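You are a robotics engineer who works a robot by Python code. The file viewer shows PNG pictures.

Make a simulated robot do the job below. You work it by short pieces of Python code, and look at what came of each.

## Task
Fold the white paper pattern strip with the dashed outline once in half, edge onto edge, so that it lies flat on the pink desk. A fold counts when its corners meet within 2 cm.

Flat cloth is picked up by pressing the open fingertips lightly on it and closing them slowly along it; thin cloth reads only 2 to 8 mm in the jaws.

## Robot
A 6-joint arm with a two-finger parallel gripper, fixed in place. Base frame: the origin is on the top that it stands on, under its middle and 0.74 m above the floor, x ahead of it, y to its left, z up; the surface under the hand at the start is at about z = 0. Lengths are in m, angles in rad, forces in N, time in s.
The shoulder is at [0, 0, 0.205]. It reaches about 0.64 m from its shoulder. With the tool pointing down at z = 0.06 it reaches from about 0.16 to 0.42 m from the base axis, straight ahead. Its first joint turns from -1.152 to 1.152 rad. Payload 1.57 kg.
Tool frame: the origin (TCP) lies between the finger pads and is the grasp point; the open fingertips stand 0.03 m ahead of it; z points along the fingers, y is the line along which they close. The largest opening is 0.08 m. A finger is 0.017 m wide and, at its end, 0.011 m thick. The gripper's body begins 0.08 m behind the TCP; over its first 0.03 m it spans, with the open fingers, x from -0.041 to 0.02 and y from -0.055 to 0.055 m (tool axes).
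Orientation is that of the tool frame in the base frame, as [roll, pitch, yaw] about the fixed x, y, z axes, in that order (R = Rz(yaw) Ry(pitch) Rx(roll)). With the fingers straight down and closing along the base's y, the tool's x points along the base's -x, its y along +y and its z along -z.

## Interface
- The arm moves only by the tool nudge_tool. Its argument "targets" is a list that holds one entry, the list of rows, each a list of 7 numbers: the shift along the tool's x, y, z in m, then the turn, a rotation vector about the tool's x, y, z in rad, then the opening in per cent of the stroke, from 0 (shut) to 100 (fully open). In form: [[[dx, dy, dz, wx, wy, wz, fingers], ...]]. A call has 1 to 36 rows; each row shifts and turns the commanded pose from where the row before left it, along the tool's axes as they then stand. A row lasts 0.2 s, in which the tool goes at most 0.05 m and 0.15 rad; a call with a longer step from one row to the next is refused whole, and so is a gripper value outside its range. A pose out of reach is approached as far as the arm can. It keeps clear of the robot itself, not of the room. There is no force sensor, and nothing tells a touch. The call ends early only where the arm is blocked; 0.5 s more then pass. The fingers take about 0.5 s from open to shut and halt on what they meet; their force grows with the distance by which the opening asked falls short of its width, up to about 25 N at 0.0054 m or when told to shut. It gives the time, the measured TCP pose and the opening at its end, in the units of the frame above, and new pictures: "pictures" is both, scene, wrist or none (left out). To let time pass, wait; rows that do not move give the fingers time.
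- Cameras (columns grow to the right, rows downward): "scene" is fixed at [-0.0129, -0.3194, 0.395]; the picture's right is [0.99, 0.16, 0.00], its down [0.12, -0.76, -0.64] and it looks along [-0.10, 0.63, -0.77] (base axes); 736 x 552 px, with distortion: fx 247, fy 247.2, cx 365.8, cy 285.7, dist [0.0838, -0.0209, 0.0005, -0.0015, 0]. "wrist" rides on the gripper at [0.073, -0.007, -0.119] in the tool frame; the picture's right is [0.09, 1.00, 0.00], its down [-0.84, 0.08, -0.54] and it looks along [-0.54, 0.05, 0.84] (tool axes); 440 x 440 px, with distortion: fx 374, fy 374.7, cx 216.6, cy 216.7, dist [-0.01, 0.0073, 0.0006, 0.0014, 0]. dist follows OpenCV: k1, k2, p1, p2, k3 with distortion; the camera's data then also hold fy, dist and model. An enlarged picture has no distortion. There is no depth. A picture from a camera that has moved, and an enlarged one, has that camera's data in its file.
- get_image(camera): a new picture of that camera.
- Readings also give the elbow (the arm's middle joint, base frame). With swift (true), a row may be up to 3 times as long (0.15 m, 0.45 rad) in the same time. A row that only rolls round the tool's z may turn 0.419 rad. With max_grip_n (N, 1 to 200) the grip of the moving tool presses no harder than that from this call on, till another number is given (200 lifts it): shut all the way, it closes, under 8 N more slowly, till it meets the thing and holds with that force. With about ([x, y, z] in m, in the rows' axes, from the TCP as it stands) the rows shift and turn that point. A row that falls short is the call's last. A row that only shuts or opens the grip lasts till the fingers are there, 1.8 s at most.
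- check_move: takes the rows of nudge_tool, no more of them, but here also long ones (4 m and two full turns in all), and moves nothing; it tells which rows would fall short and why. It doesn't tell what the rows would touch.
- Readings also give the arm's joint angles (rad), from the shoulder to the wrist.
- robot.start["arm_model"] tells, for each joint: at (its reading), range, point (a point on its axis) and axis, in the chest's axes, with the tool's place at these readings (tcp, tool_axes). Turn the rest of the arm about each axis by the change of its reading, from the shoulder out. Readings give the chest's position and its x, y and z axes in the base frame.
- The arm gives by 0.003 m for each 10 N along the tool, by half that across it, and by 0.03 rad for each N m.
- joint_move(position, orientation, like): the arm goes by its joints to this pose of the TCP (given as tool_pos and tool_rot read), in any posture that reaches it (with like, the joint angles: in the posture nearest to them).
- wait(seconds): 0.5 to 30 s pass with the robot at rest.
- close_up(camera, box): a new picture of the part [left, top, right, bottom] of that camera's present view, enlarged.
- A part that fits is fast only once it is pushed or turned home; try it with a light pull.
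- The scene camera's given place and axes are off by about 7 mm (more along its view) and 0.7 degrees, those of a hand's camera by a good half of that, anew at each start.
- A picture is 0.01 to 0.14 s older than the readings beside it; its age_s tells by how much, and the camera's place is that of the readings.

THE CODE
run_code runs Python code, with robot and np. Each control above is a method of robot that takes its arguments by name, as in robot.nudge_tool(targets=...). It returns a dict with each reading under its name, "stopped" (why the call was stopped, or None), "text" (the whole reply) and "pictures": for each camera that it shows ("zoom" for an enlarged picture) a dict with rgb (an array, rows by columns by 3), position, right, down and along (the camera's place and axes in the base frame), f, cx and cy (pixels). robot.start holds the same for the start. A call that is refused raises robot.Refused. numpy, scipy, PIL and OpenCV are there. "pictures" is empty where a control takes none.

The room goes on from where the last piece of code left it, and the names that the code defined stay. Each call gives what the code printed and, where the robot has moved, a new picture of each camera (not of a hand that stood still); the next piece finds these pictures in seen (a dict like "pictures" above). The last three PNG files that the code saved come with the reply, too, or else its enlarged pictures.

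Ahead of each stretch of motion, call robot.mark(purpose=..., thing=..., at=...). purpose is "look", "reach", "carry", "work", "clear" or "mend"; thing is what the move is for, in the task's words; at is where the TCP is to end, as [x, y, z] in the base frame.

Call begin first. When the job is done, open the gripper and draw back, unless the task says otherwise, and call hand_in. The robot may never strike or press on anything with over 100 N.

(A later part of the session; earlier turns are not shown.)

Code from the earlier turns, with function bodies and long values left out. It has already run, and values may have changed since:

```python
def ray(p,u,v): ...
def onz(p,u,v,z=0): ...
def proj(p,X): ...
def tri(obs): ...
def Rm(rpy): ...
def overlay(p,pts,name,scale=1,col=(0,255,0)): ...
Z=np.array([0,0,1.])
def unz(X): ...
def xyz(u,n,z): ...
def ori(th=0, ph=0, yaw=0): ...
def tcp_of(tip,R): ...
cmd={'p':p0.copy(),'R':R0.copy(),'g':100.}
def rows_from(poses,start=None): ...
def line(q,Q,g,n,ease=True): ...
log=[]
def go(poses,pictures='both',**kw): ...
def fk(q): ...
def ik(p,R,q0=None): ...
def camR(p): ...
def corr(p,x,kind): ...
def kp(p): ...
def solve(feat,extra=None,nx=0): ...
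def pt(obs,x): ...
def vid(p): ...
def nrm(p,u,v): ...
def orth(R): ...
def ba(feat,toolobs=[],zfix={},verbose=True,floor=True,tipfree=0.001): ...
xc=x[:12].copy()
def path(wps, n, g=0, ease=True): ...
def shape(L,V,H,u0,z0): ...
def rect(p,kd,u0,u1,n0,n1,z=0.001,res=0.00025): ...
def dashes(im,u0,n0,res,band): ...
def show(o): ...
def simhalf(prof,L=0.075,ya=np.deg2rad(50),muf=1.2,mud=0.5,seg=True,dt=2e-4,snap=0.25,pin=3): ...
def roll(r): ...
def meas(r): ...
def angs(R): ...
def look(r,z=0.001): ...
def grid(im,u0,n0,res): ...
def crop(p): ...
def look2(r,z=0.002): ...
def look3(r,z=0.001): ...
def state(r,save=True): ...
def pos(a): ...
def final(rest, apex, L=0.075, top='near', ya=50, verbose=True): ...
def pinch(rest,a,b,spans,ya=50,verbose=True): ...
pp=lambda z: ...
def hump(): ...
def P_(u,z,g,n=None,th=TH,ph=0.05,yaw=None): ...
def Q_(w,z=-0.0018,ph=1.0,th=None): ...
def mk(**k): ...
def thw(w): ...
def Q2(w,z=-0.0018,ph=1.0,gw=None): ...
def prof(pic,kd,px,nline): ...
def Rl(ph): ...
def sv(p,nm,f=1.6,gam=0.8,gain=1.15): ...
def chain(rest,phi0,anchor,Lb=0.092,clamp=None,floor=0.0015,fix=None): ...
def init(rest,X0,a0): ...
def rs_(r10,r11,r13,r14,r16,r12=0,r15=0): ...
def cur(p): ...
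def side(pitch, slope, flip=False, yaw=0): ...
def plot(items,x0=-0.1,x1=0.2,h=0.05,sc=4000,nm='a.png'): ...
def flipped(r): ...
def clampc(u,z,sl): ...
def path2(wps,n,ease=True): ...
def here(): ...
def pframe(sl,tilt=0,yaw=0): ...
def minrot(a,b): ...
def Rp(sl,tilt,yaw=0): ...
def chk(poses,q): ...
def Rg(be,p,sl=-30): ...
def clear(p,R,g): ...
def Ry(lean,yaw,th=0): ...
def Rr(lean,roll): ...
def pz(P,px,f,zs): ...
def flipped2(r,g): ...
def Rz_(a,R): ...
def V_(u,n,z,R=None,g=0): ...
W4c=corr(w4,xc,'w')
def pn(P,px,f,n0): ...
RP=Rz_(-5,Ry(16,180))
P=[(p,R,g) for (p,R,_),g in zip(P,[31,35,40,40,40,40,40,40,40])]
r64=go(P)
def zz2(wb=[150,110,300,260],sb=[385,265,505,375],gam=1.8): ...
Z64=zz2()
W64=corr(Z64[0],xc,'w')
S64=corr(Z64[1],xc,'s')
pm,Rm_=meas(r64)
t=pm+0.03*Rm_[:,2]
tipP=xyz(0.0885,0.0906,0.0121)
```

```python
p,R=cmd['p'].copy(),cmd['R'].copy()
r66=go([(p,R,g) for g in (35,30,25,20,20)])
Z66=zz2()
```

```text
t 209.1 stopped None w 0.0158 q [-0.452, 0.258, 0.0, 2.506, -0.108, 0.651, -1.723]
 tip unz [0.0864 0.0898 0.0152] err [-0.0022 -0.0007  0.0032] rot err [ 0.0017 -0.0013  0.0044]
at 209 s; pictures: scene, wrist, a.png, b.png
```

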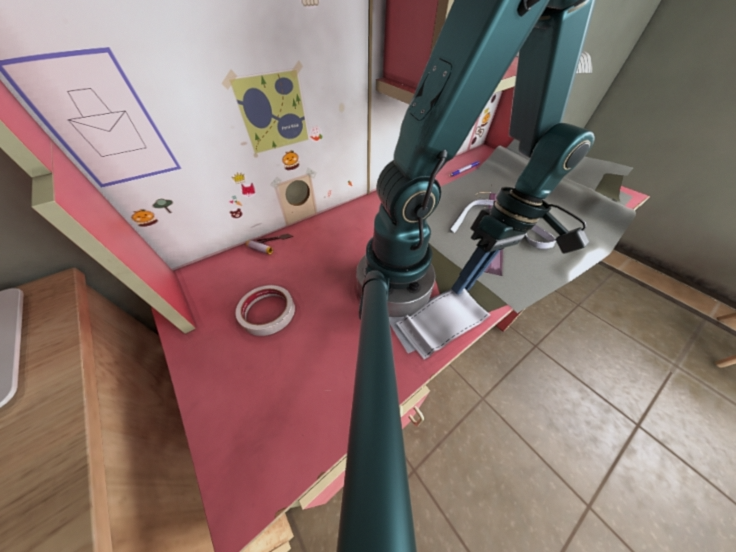

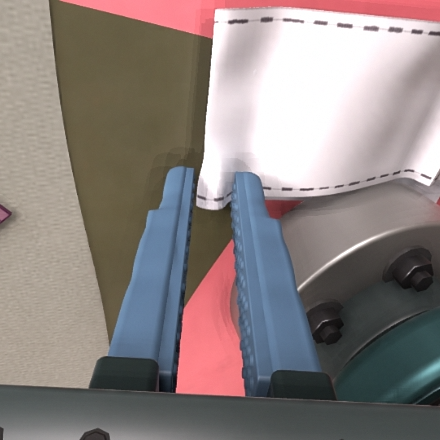

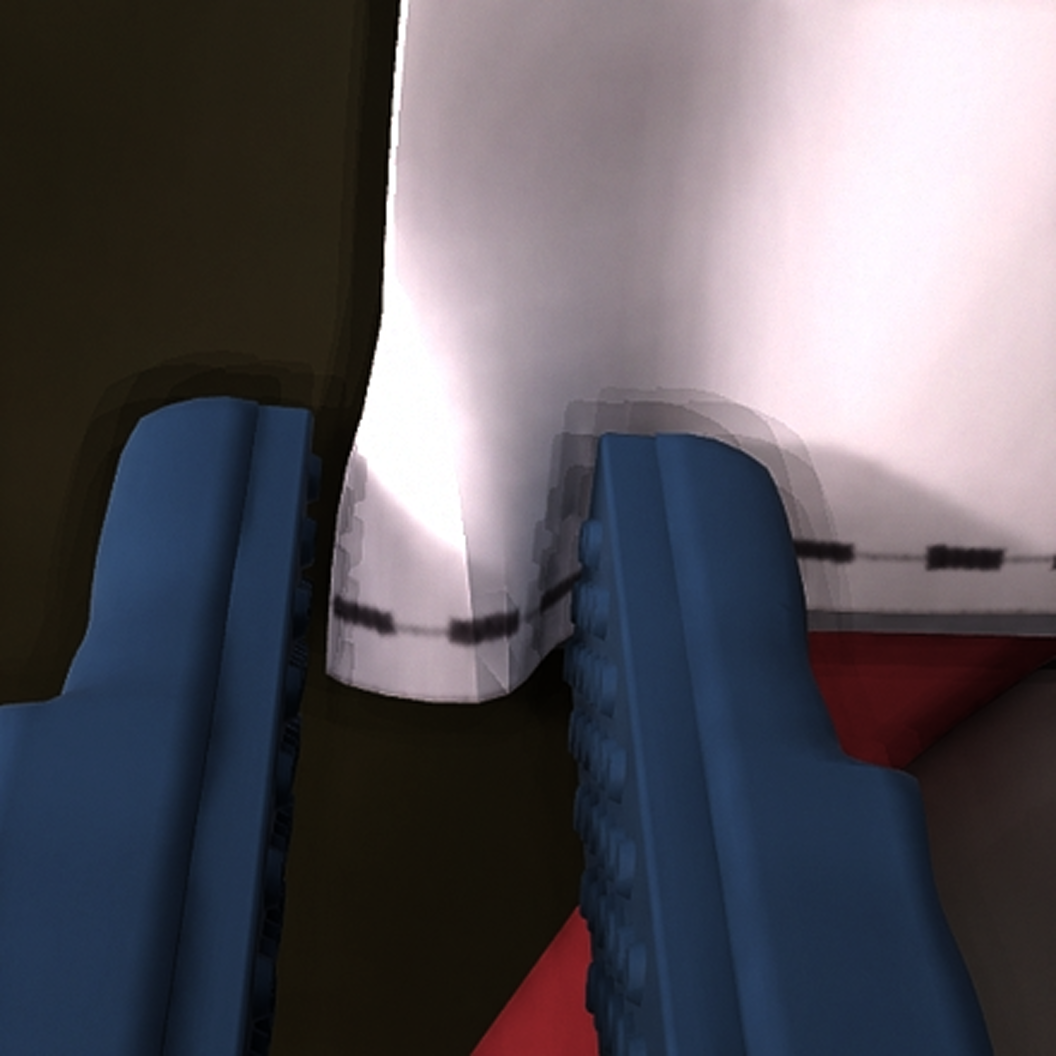

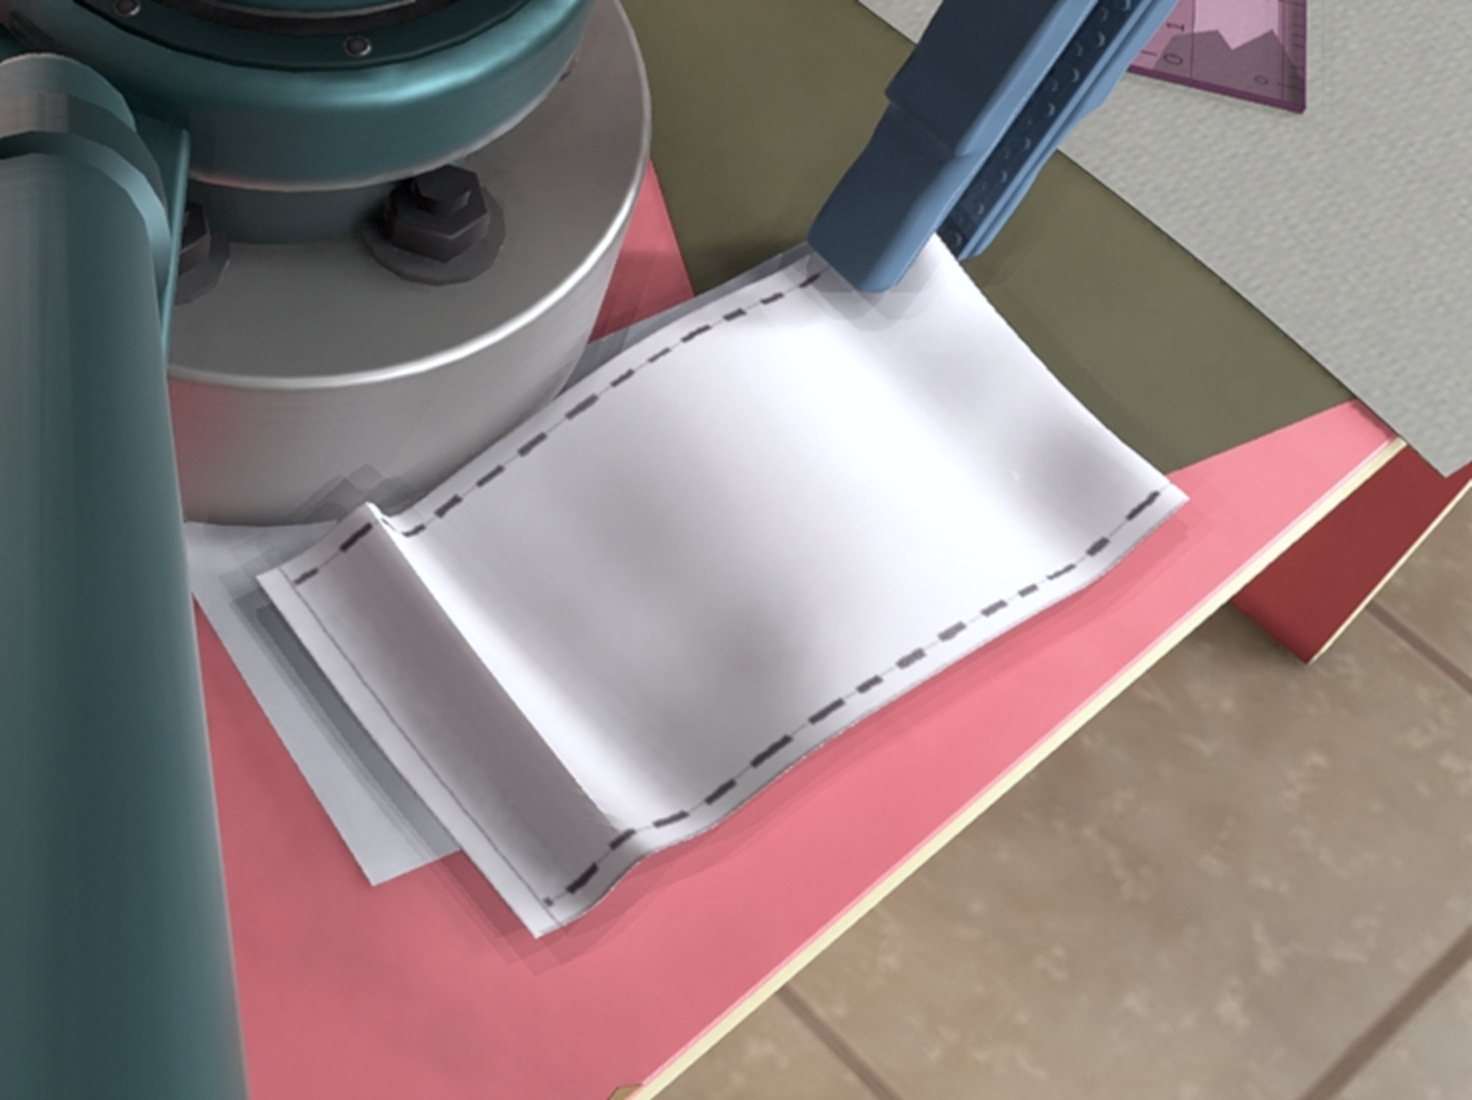

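```python
r67=go([(p,R,g) for g in (15,10,10)])
Z67=zz2()
```

```text
t 211.2 stopped None w 0.0081 q [-0.456, 0.257, 0.0, 2.508, -0.11, 0.649, -1.726]
 tip unz [0.0864 0.0898 0.0153] err [-0.0021 -0.0008  0.0032] rot err [ 0.0007 -0.0003 -0.0026]
at 211 s; pictures: scene, wrist, a.png, b.png
```

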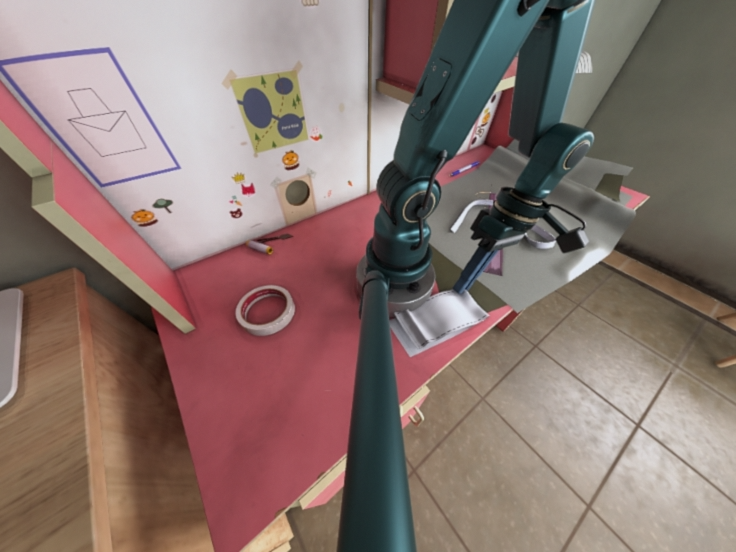

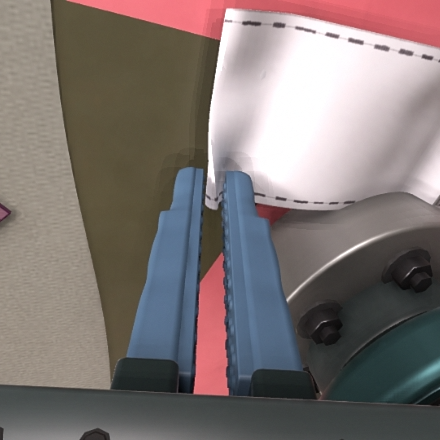

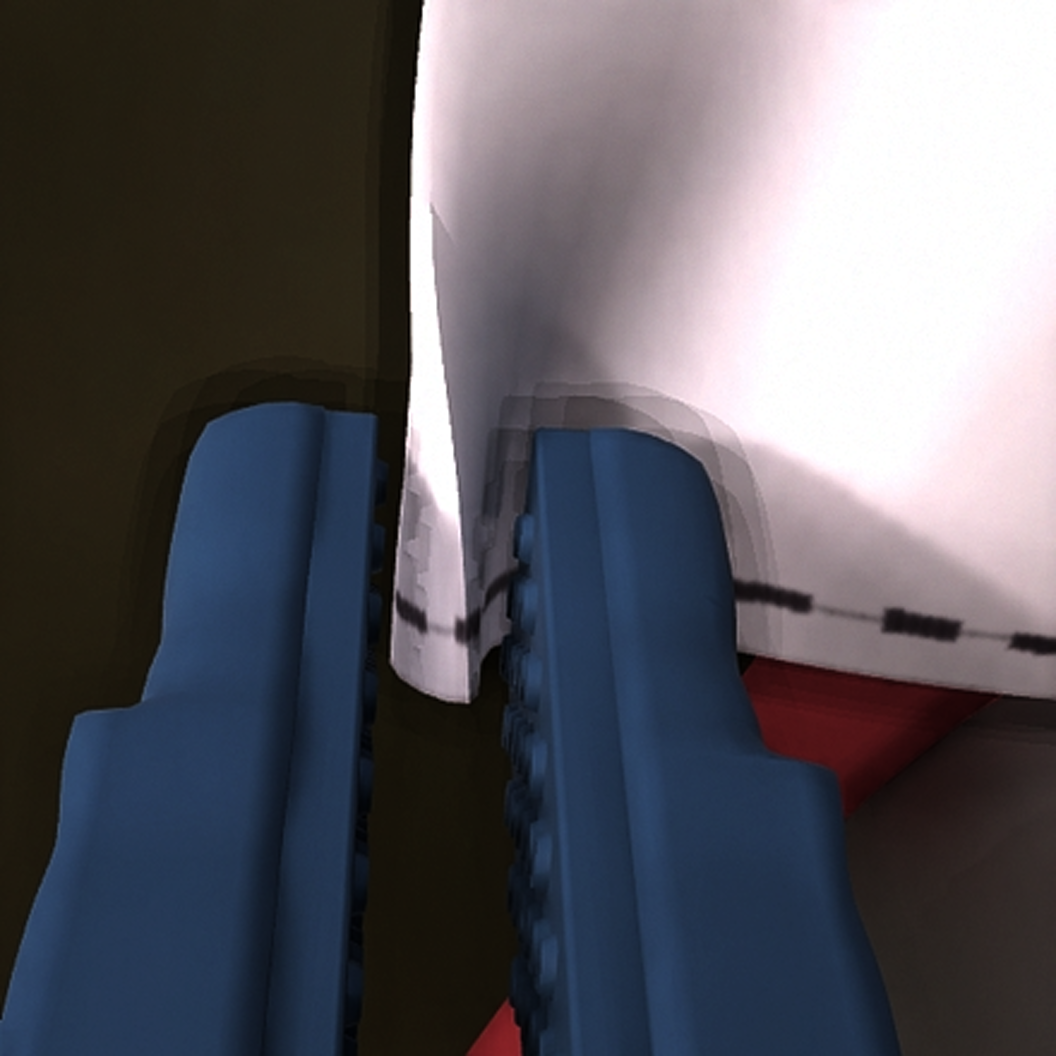

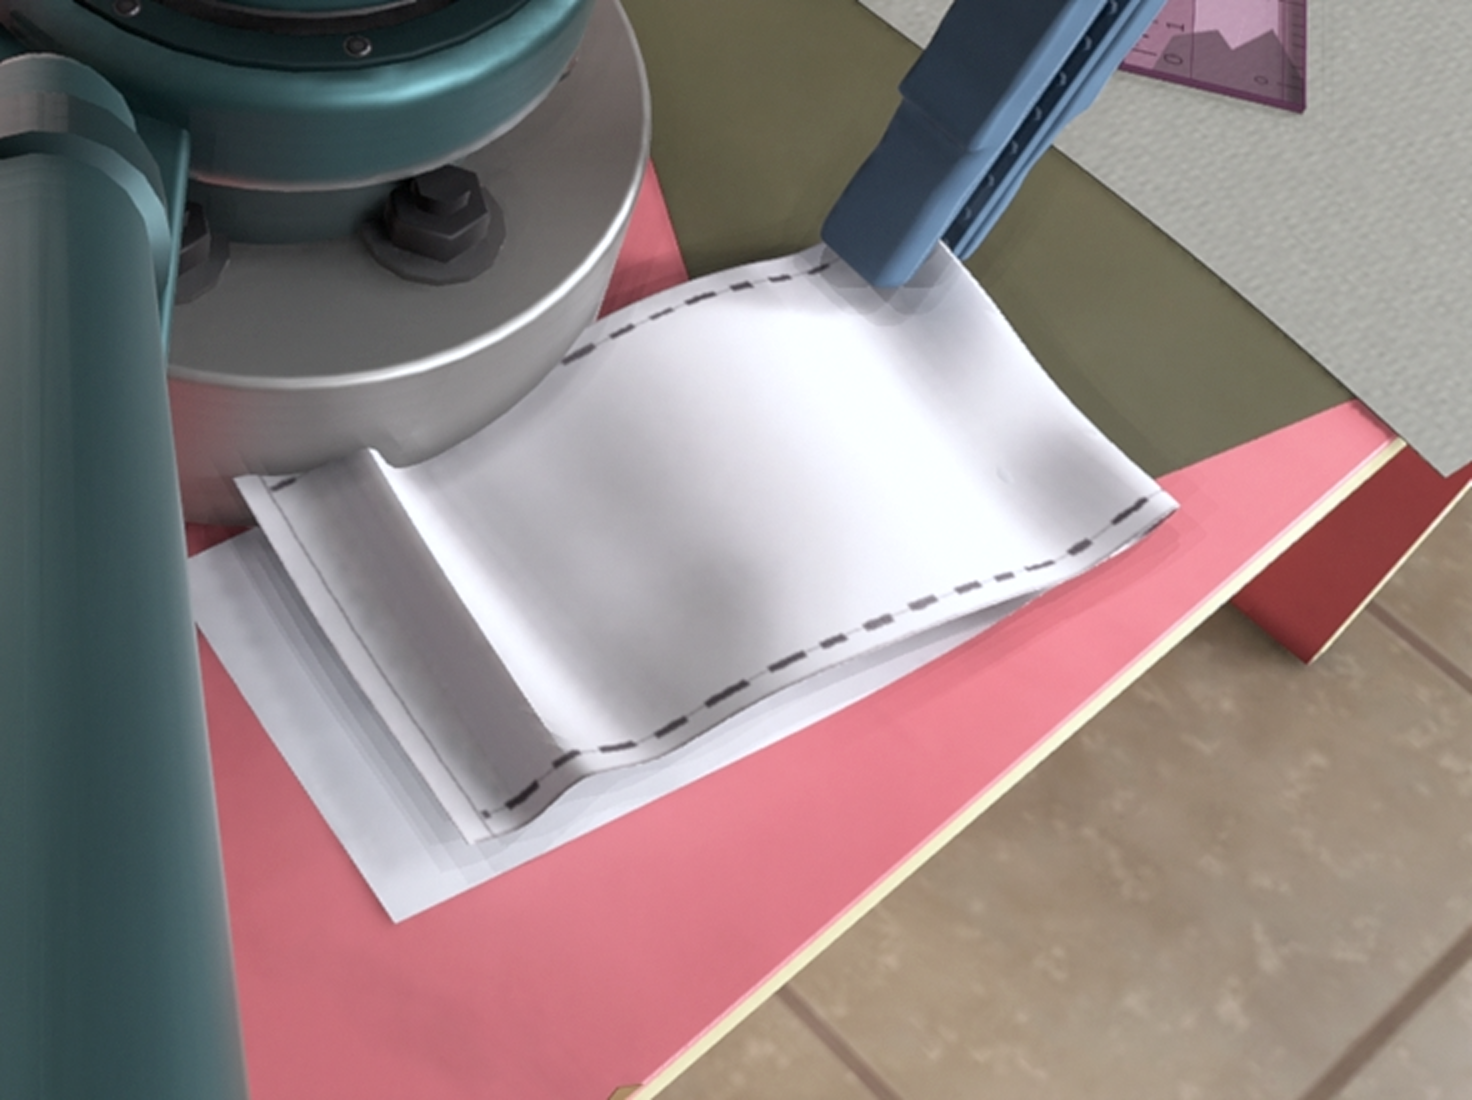

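```python
R60_=Rz_(-7,Ry(60,180))
tipQ=xyz(0.090,0.0915,0.0145)
h=here()
P=[(p,R,4),(p,R,0),(p,R,0)]+path2([(h[0],h[1],0),(tipQ,R60_,0)],8)
print(max(np.linalg.norm(r[3:6]) for r in rows_from(P)))
r68=go(P)
Z68=zz2(wb=[130,60,330,260])
```

```text
0.11860776941364307
t 214.5 stopped None w 0.0015 q [-0.546, 1.037, 0.0, 1.644, -0.106, 1.501, -1.628]
 tip unz [0.0888 0.0894 0.0172] err [-0.0012 -0.0022  0.0028] rot err [ 0.0026  0.0027 -0.0039]
at 214 s; pictures: scene, wrist, a.png, b.png
```

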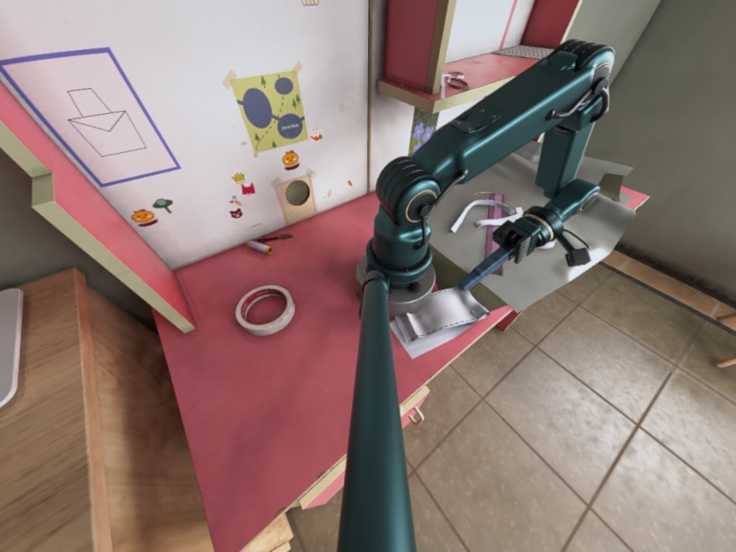

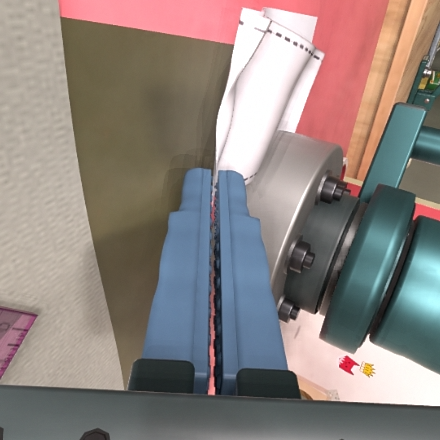

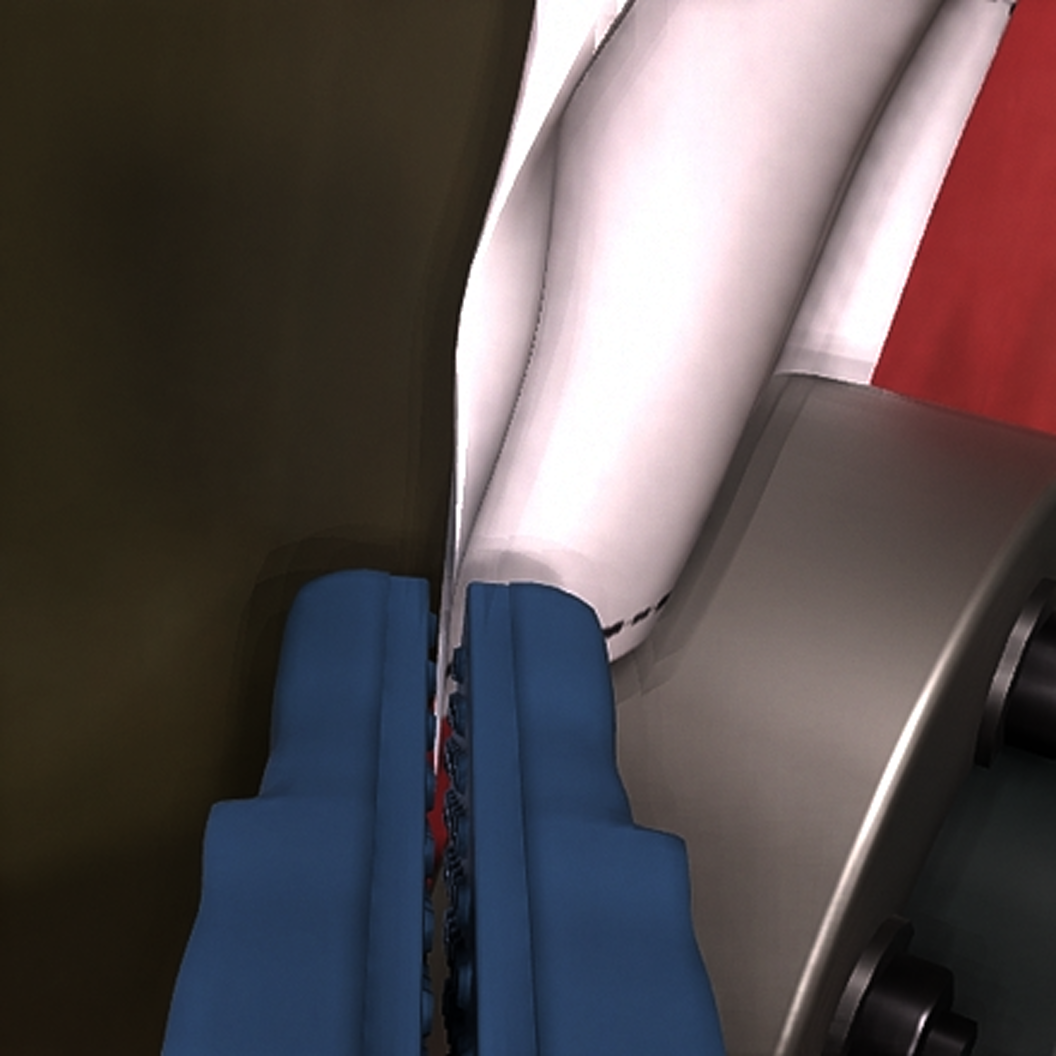

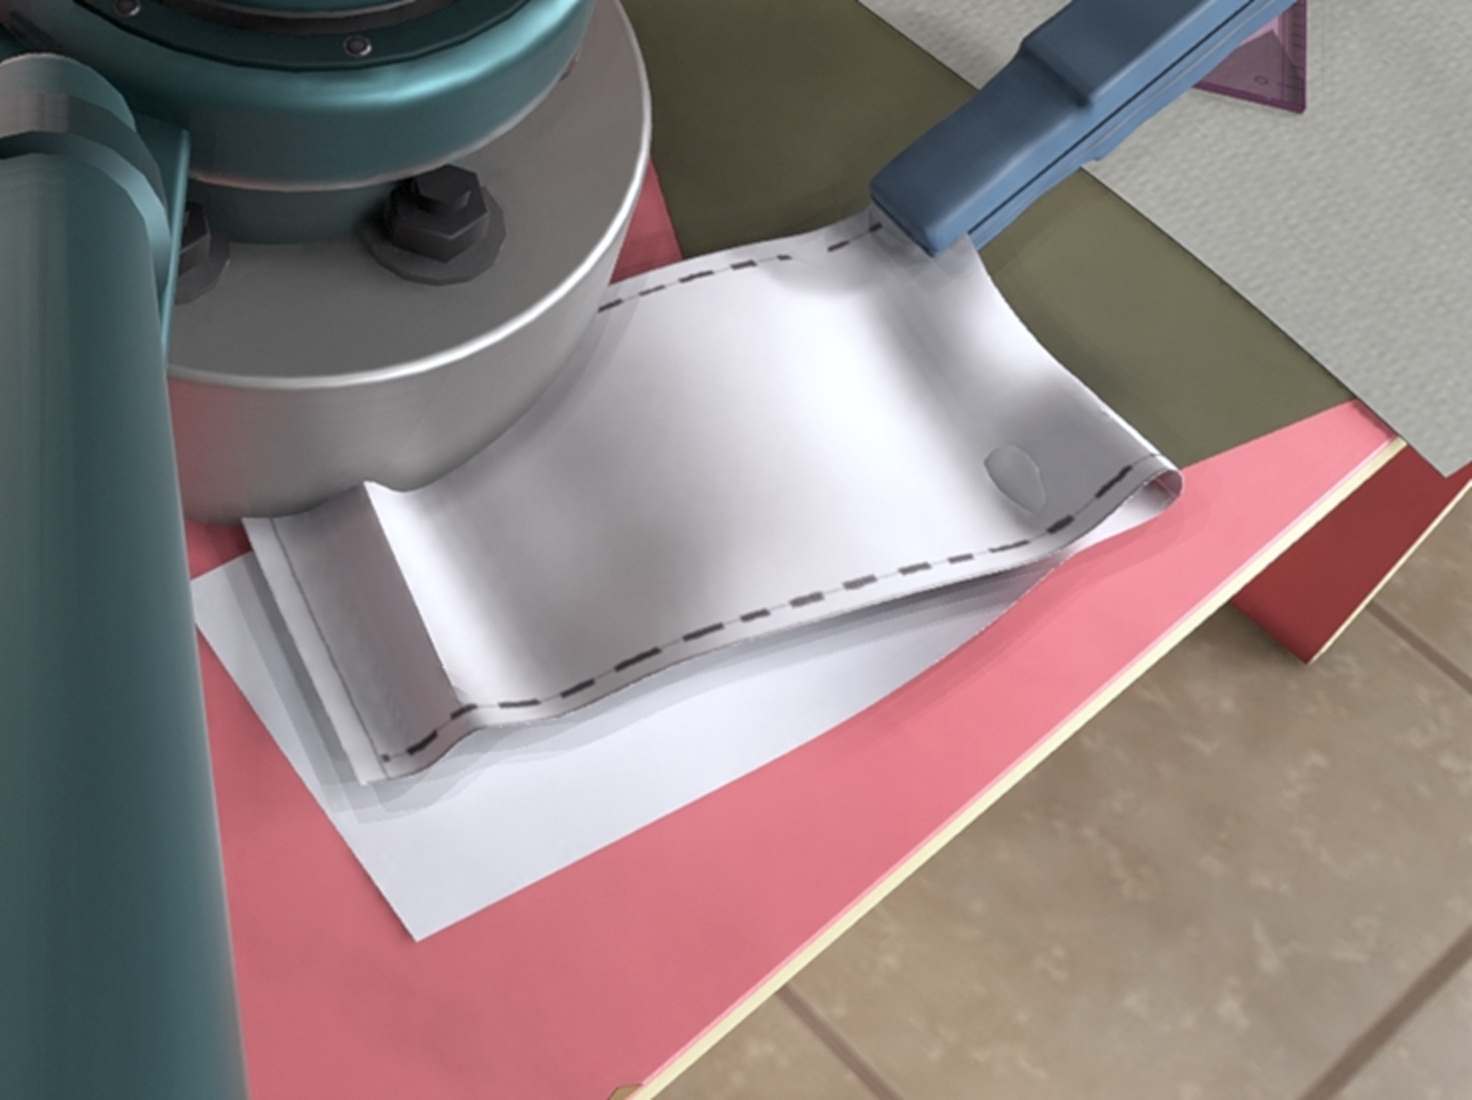

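```python
p,R=cmd['p'].copy(),cmd['R'].copy()
P=[(p+R[:,1]*0.002,R,10),(p+R[:,1]*0.004,R,22),(p+R[:,1]*0.004,R,22)]
r69=go(P)
Z69=zz2(wb=[150,0,370,220])
```

```text
t 215.2 stopped None w 0.0177 q [-0.545, 1.023, 0.0, 1.66, -0.108, 1.499, -1.63]
 tip unz [0.0876 0.0898 0.0196] err [-0.0004 -0.0015  0.0017] rot err [ 0.0026  0.001  -0.0029]
at 215 s; pictures: scene, wrist, a.png, b.png
```

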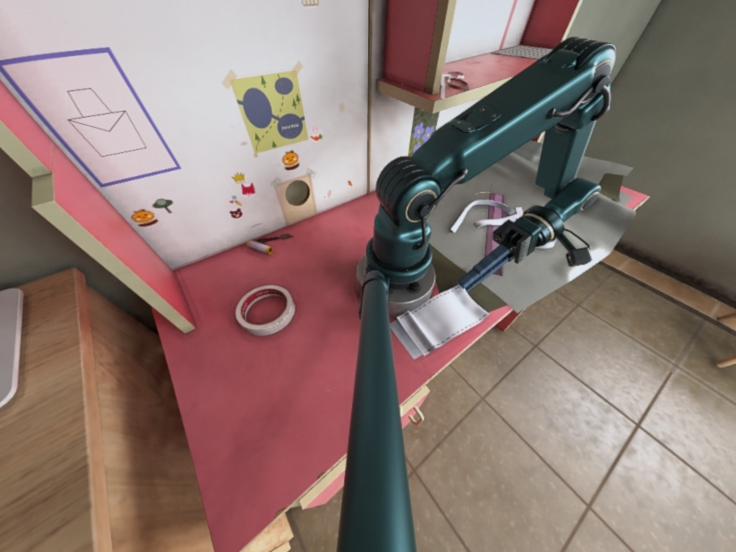

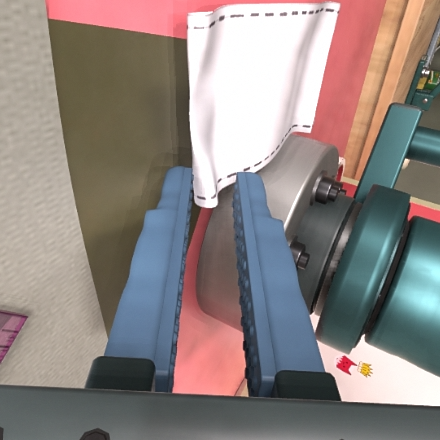

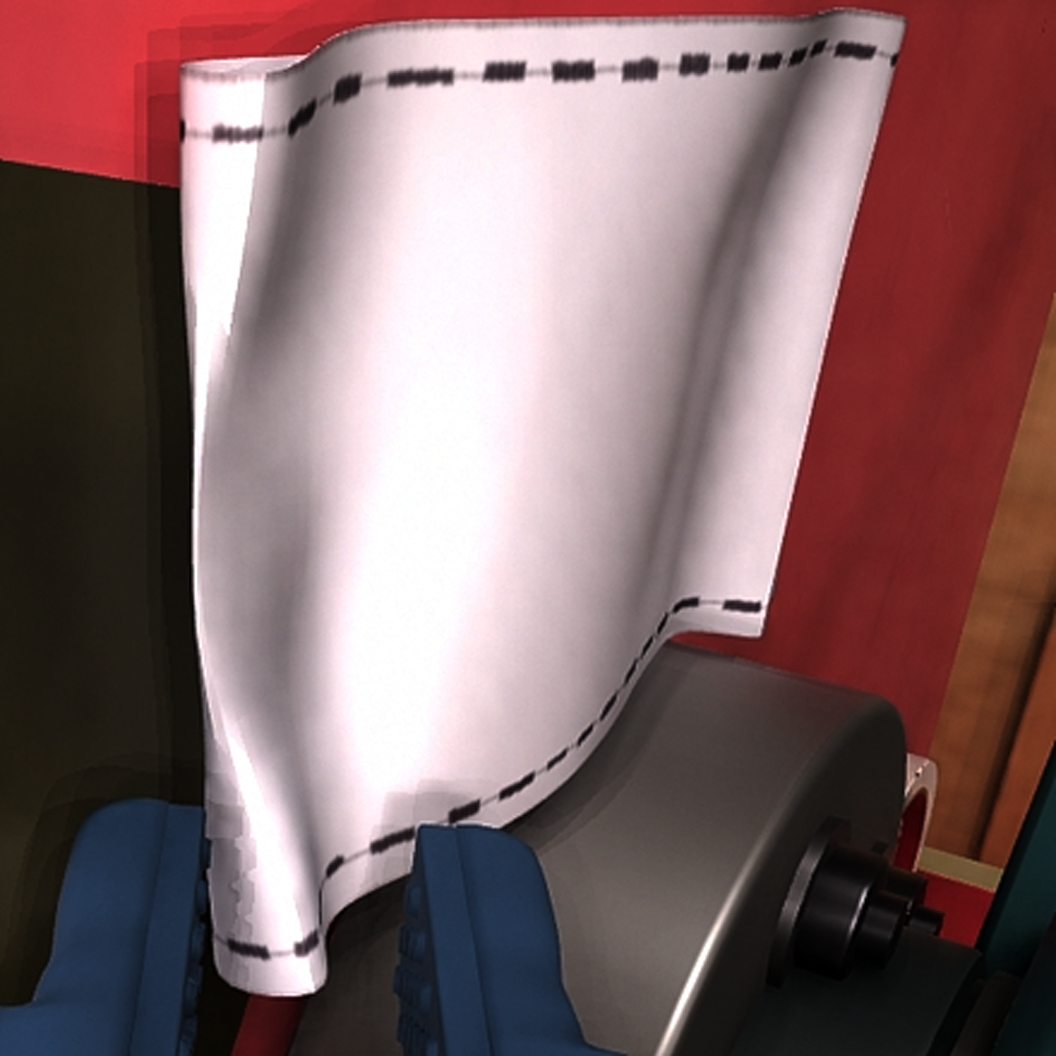

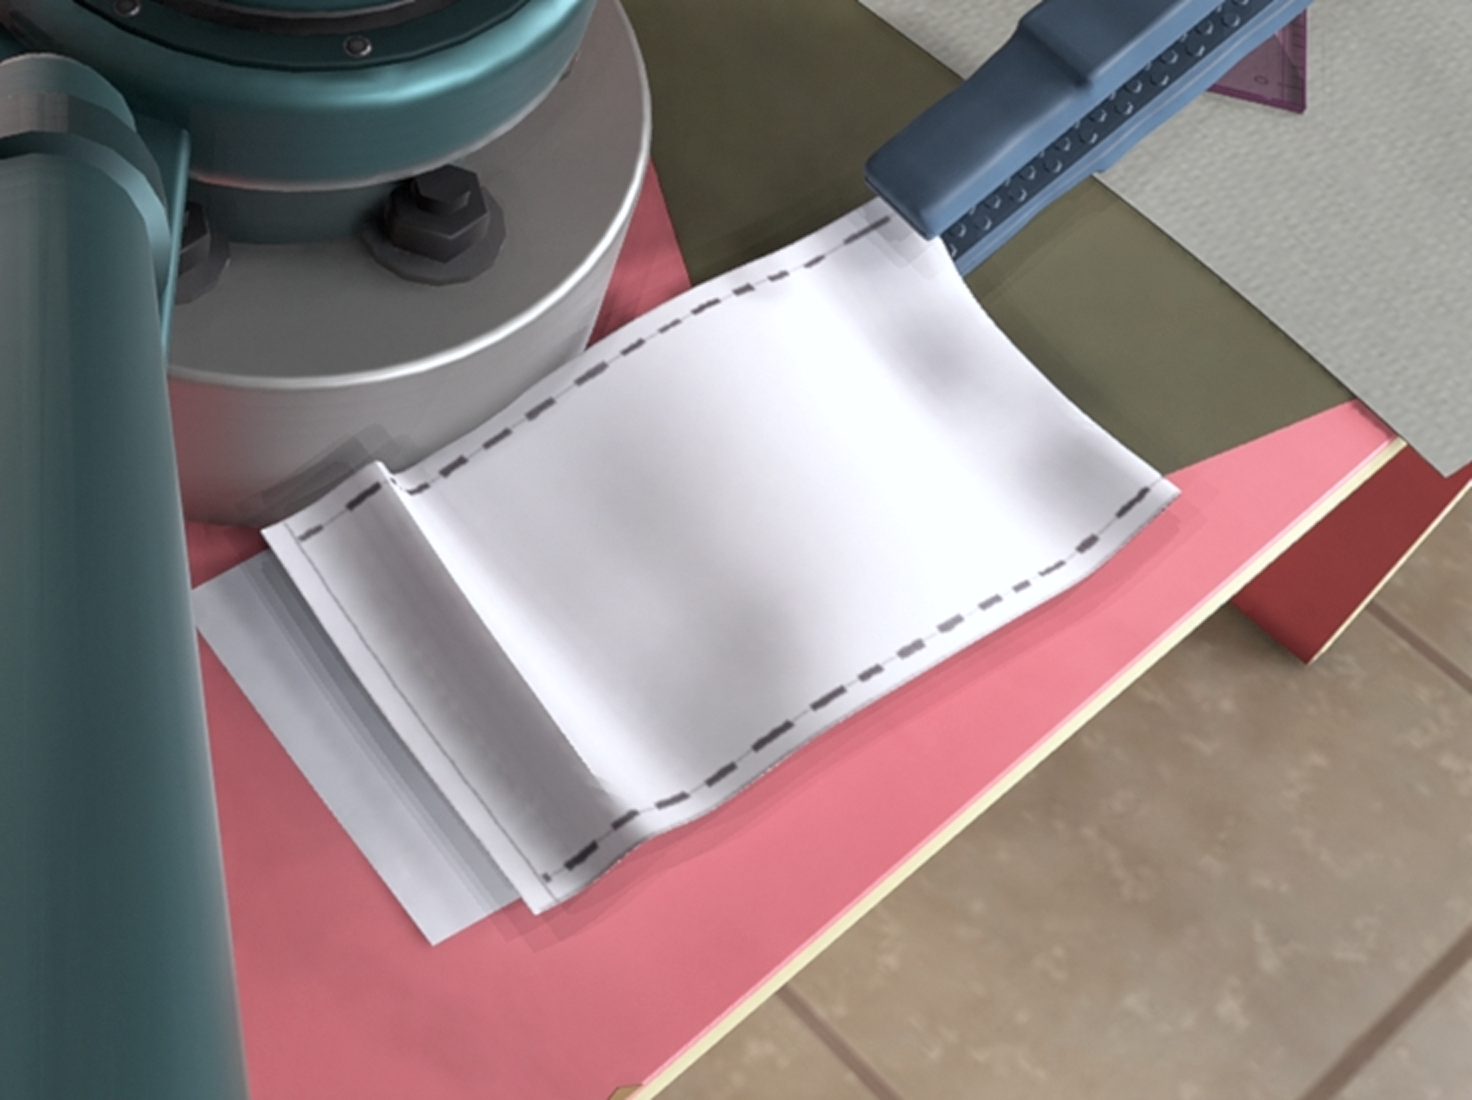

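```python
w6=robot.close_up(camera='wrist',box=[180,0,360,180])['pictures']['zoom']
s6=robot.close_up(camera='scene',box=[385,275,505,375])['pictures']['zoom']
sv(w6,'a.png',f=2.4,gam=1.8,gain=1.0);sv(s6,'b.png',f=2,gam=0.85,gain=1.1)
S69=corr(Z69[1],xc,'s');W69=corr(Z69[0],xc,'w')
for nm,px in dict(nearP=(433,945),nearM=(190,595),farP=(535,914),farM=(262,530),foldP=(1180,492)).items():
    print(nm,pz(S69,px,2,[0.001,0.01,0.02]))
for nm,ps,pw in [('waveM',(380,462),(760,634)),('d4P',(673,800),(855,51)),('d5P',(720,775),(819,48)),('d8P',(870,671),(737,62)),('d11P',(990,602),(573,71)),('d13P',(1052,569),(420,77)),('d14P',(1087,543),(348,88)),('d15P',(1132,502),(302,122)),('d4M',(418,488),(686,603)),('d12M',(778,275),(392,841)),('d10M',(705,306),(516,787))]:
    X,e=tri([(S69,ps[0]/2,ps[1]/2),(W69,pw[0]/2.4,pw[1]/2.4)]);print(nm,unz(X).round(4),round(e[0]*1000,1))
```

```text
nearP [array([-0.0778,  0.1375,  0.001 ]), array([-0.0815,  0.1393,  0.01  ]), array([-0.0856,  0.1414,  0.02  ])]
nearM [array([-0.0673,  0.0639,  0.001 ]), array([-0.0712,  0.0675,  0.01  ]), array([-0.0756,  0.0714,  0.02  ])]
farP [array([-0.0607,  0.1437,  0.001 ]), array([-0.0648,  0.1454,  0.01  ]), array([-0.0693,  0.1473,  0.02  ])]
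farM [array([-0.0479,  0.0614,  0.001 ]), array([-0.0523,  0.065 ,  0.01  ]), array([-0.0572,  0.0691,  0.02  ])]
foldP [array([0.0939, 0.157 , 0.001 ]), array([0.0862, 0.1584, 0.01  ]), array([0.0777, 0.16  , 0.02  ])]
waveM [-0.0334  0.0716  0.0258] 1.6
d4P [-0.0383  0.1454  0.0221] 1.9
d5P [-0.0282  0.1468  0.0206] 1.8
d8P [0.0051 0.1495 0.0221] 1.5
d11P [0.0355 0.1522 0.017 ] 1.5
d13P [0.0541 0.1535 0.0109] 1.4
d14P [0.0644 0.1538 0.0097] 1.3
d15P [0.076  0.1535 0.0123] 1.4
d4M [-0.0267  0.0762  0.0164] 1.4
d12M [0.0613 0.0827 0.0166] 1.2
d10M [0.041  0.0811 0.0216] 1.4
at 216 s; pictures: a.png, b.png
```

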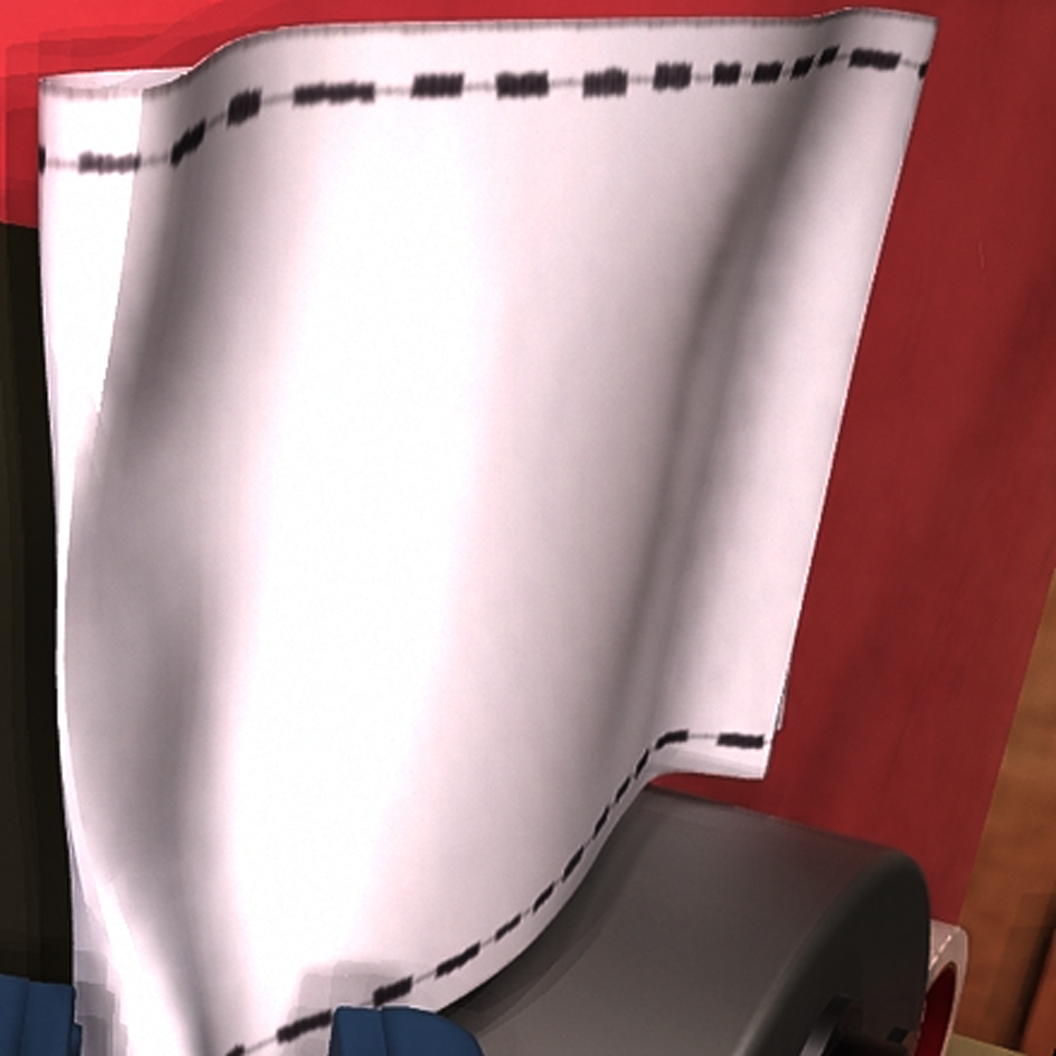

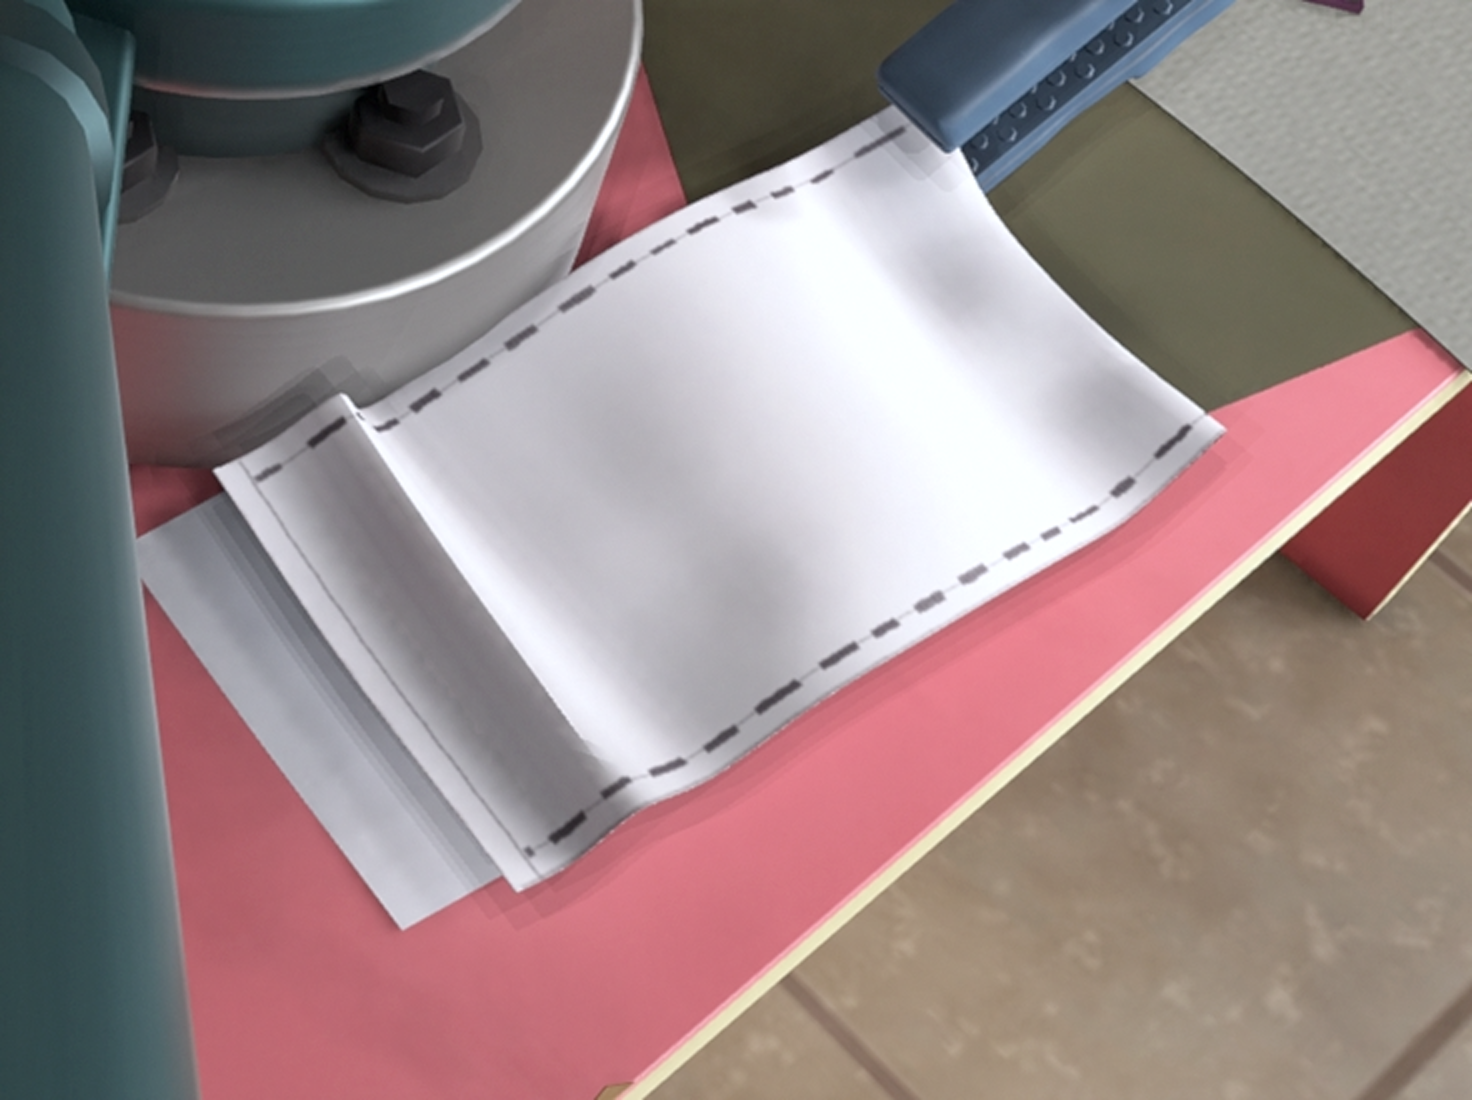

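```python
for i,l in enumerate(log):
    if l['time_s']<150: continue
    Rr_=Rm(l['tool_rot']);t=np.array(l['tool_pos'])+0.03*Rr_[:,2];zz_=unz(Rr_[:,2]);xx_=unz(Rr_[:,0])
    print(i,l['time_s'],unz(t).round(3),'lean',round(np.degrees(np.arctan2(-zz_[0],-zz_[2]))),'x',xx_.round(2),'w',l['width'],l['joint angles'])
W6=corr(w6,xc,'w');S6=corr(s6,xc,'s')
X,e=tri([(S6,1224/2,431/2),(W6,70/2.4,90/2.4)]);print('foldP',unz(X).round(4),e)
for z in (0.008,0.012,0.016,0.02):
    print(z,[pz(W6,px,2.4,[z])[0][:2] for px in [(55,500),(58,620),(62,750)]],[pz(S6,px,2,[z])[0][:2] for px in [(1130,345),(1075,298),(1030,255),(985,195)]])
print(pz(S69,(265,308),1,[0.0]) if False else pz(corr(r69['pictures']['scene'],xc,'s'),(265,315),1,[0.0]))
```

```text
43 153.4 [0.086 0.118 0.079] lean 13 x [ 0.55 -0.36  0.76] w 0.0017 [0.375, 1.063, 0.0, 1.267, 0.316, 1.962, 0.864]
44 154.3 [0.086 0.119 0.079] lean 13 x [ 0.55 -0.36  0.76] w 0.0238 [0.375, 1.065, 0.0, 1.265, 0.314, 1.963, 0.864]
45 157.2 [0.097 0.169 0.056] lean 11 x [ 0.66 -0.46  0.6 ] w 0.0238 [0.368, 1.161, 0.0, 0.946, 0.276, 2.009, 1.068]
46 161.6 [0.126 0.112 0.051] lean -4 x [-0.22 -0.97  0.04] w 0.0355 [-0.187, 0.003, 0.0, 2.445, 0.127, 0.677, 0.648]
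47 169.0 [0.128 0.112 0.016] lean -3 x [-0.22 -0.97  0.04] w 0.0019 [-0.209, 0.169, 0.0, 2.505, 0.162, 0.452, 0.623]
48 171.6 [0.132 0.124 0.123] lean 1 x [-0.33 -0.94  0.02] w 0.0019 [-0.253, -0.117, 0.0, 2.15, 0.007, 1.129, 0.696]
49 178.5 [0.016 0.124 0.164] lean 72 x [-0.  1.  0.] w 0.0019 [-0.464, 0.565, 0.0, 2.019, -0.318, 1.785, -1.742]
50 181.1 [0.057 0.126 0.088] lean 64 x [-0.03  1.    0.05] w 0.0019 [-0.492, 0.805, 0.0, 1.834, -0.267, 1.607, -1.658]
51 184.0 [0.007 0.126 0.018] lean 51 x [-0.04  1.    0.04] w 0.0019 [-0.382, 0.724, 0.0, 2.288, -0.37, 1.007, -1.576]
52 185.7 [0.019 0.125 0.01 ] lean 41 x [-0.01  1.    0.01] w 0.0019 [-0.353, 0.606, 0.0, 2.379, -0.374, 0.862, -1.642]
53 187.0 [0.017 0.125 0.016] lean 58 x [-0.  1. -0.] w 0.0019 [-0.429, 0.881, 0.0, 2.114, -0.33, 1.148, -1.628]
54 187.9 [0.013 0.126 0.021] lean 58 x [-0.  1. -0.] w 0.0177 [-0.421, 0.852, 0.0, 2.142, -0.339, 1.147, -1.63]
55 188.8 [0.017 0.125 0.015] lean 58 x [-0.01  1.    0.  ] w 0.0015 [-0.428, 0.883, 0.0, 2.115, -0.332, 1.145, -1.628]
56 191.5 [0.072 0.12  0.01 ] lean 35 x [ 0.07  1.   -0.  ] w 0.0017 [-0.475, 0.574, 0.0, 2.246, -0.274, 0.916, -1.723]
57 194.6 [0.125 0.118 0.053] lean 34 x [0. 1. 0.] w 0.0249 [-0.506, 0.545, 0.0, 1.916, -0.169, 1.257, -1.756]
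58 196.7 [0.094 0.148 0.035] lean 1 x [-0.  1. -0.] w 0.0001 [-0.033, 0.106, 0.0, 2.461, -0.021, 0.585, -2.309]
59 198.8 [0.082 0.15  0.003] lean 1 x [-0.  1. -0.] w 0.0001 [0.021, 0.251, 0.0, 2.541, -0.035, 0.363, -2.347]
60 200.8 [0.098 0.146 0.046] lean 1 x [-0.  1.  0.] w 0.0001 [-0.056, 0.066, 0.0, 2.431, -0.021, 0.656, -2.286]
61 204.4 [0.12  0.122 0.035] lean 57 x [-0.1   0.99  0.  ] w 0.0247 [-0.489, 1.035, 0.0, 1.428, -0.168, 1.662, -1.696]
62 206.6 [0.094 0.092 0.033] lean 16 x [-0.09  1.    0.  ] w 0.0317 [-0.454, 0.187, 0.0, 2.449, -0.093, 0.777, -1.742]
63 207.8 [0.086 0.09  0.015] lean 16 x [-0.09  1.    0.  ] w 0.0317 [-0.452, 0.258, 0.0, 2.505, -0.108, 0.653, -1.723]
64 209.1 [0.086 0.09  0.015] lean 16 x [-0.09  1.    0.  ] w 0.0158 [-0.452, 0.258, 0.0, 2.506, -0.108, 0.651, -1.723]
65 211.2 [0.086 0.09  0.015] lean 16 x [-0.08  1.   -0.  ] w 0.0081 [-0.456, 0.257, 0.0, 2.508, -0.11, 0.649, -1.726]
66 214.5 [0.089 0.089 0.017] lean 60 x [-0.12  0.99 -0.  ] w 0.0015 [-0.546, 1.037, 0.0, 1.644, -0.106, 1.501, -1.628]
67 215.2 [0.088 0.09  0.02 ] lean 60 x [-0.12  0.99 -0.  ] w 0.0177 [-0.545, 1.023, 0.0, 1.66, -0.108, 1.499, -1.63]
foldP [0.0862 0.1574 0.0101] [np.float64(0.0009666548874731335), np.float64(0.0009666548874731758)]
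0.008 [array([0.0848, 0.1317]), array([0.0846, 0.1233]), array([0.0843, 0.1136])] [array([0.0895, 0.138 ]), array([0.09  , 0.1263]), array([0.0912, 0.1158]), array([0.0954, 0.1027])]
0.012 [array([0.0908, 0.1341]), array([0.0906, 0.1262]), array([0.0903, 0.117 ])] [array([0.0861, 0.1389]), array([0.0866, 0.1273]), array([0.0878, 0.1169]), array([0.092 , 0.1039])]
0.016 [array([0.0967, 0.1366]), array([0.0965, 0.1291]), array([0.0962, 0.1203])] [array([0.0827, 0.1397]), array([0.0831, 0.1282]), array([0.0843, 0.118 ]), array([0.0885, 0.1051])]
0.02 [array([0.1026, 0.1391]), array([0.1025, 0.132 ]), array([0.1022, 0.1237])] [array([0.0792, 0.1406]), array([0.0797, 0.1292]), array([0.0809, 0.1191]), array([0.085 , 0.1063])]
[array([-0.2378, -0.089 ,  0.    ])]
at 216 s; pictures: none, as the robot has not moved
```

```python
p,R=cmd['p'].copy(),cmd['R'].copy()
fw=R[:,2].copy();fw[2]=0;fw/=np.linalg.norm(fw);lat=R[:,0].copy()
p1=p+R[:,1]*0.0032+Z*0.001
robot.mark(purpose='mend',thing='white paper pattern strip (deep grip on the middle of the fold)',at=[float(x) for x in p1+fw*0.018+lat*0.03])
P=[(p1,R,30)]+[(p1+fw*0.010*i/16,R,30) for i in range(1,17)]
r70=go(P)
Z70=zz2(wb=[150,0,370,220],sb=[385,275,505,375])
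```

```text
t 219.7 stopped None w 0.0237 q [-0.538, 0.979, 0.0, 1.744, -0.113, 1.461, -1.628]
 tip unz [0.0776 0.0895 0.025 ] err [ 0.0011 -0.0003  0.0034] rot err [ 0.0026  0.001  -0.0029]
at 220 s; pictures: scene, wrist, a.png, b.png
```

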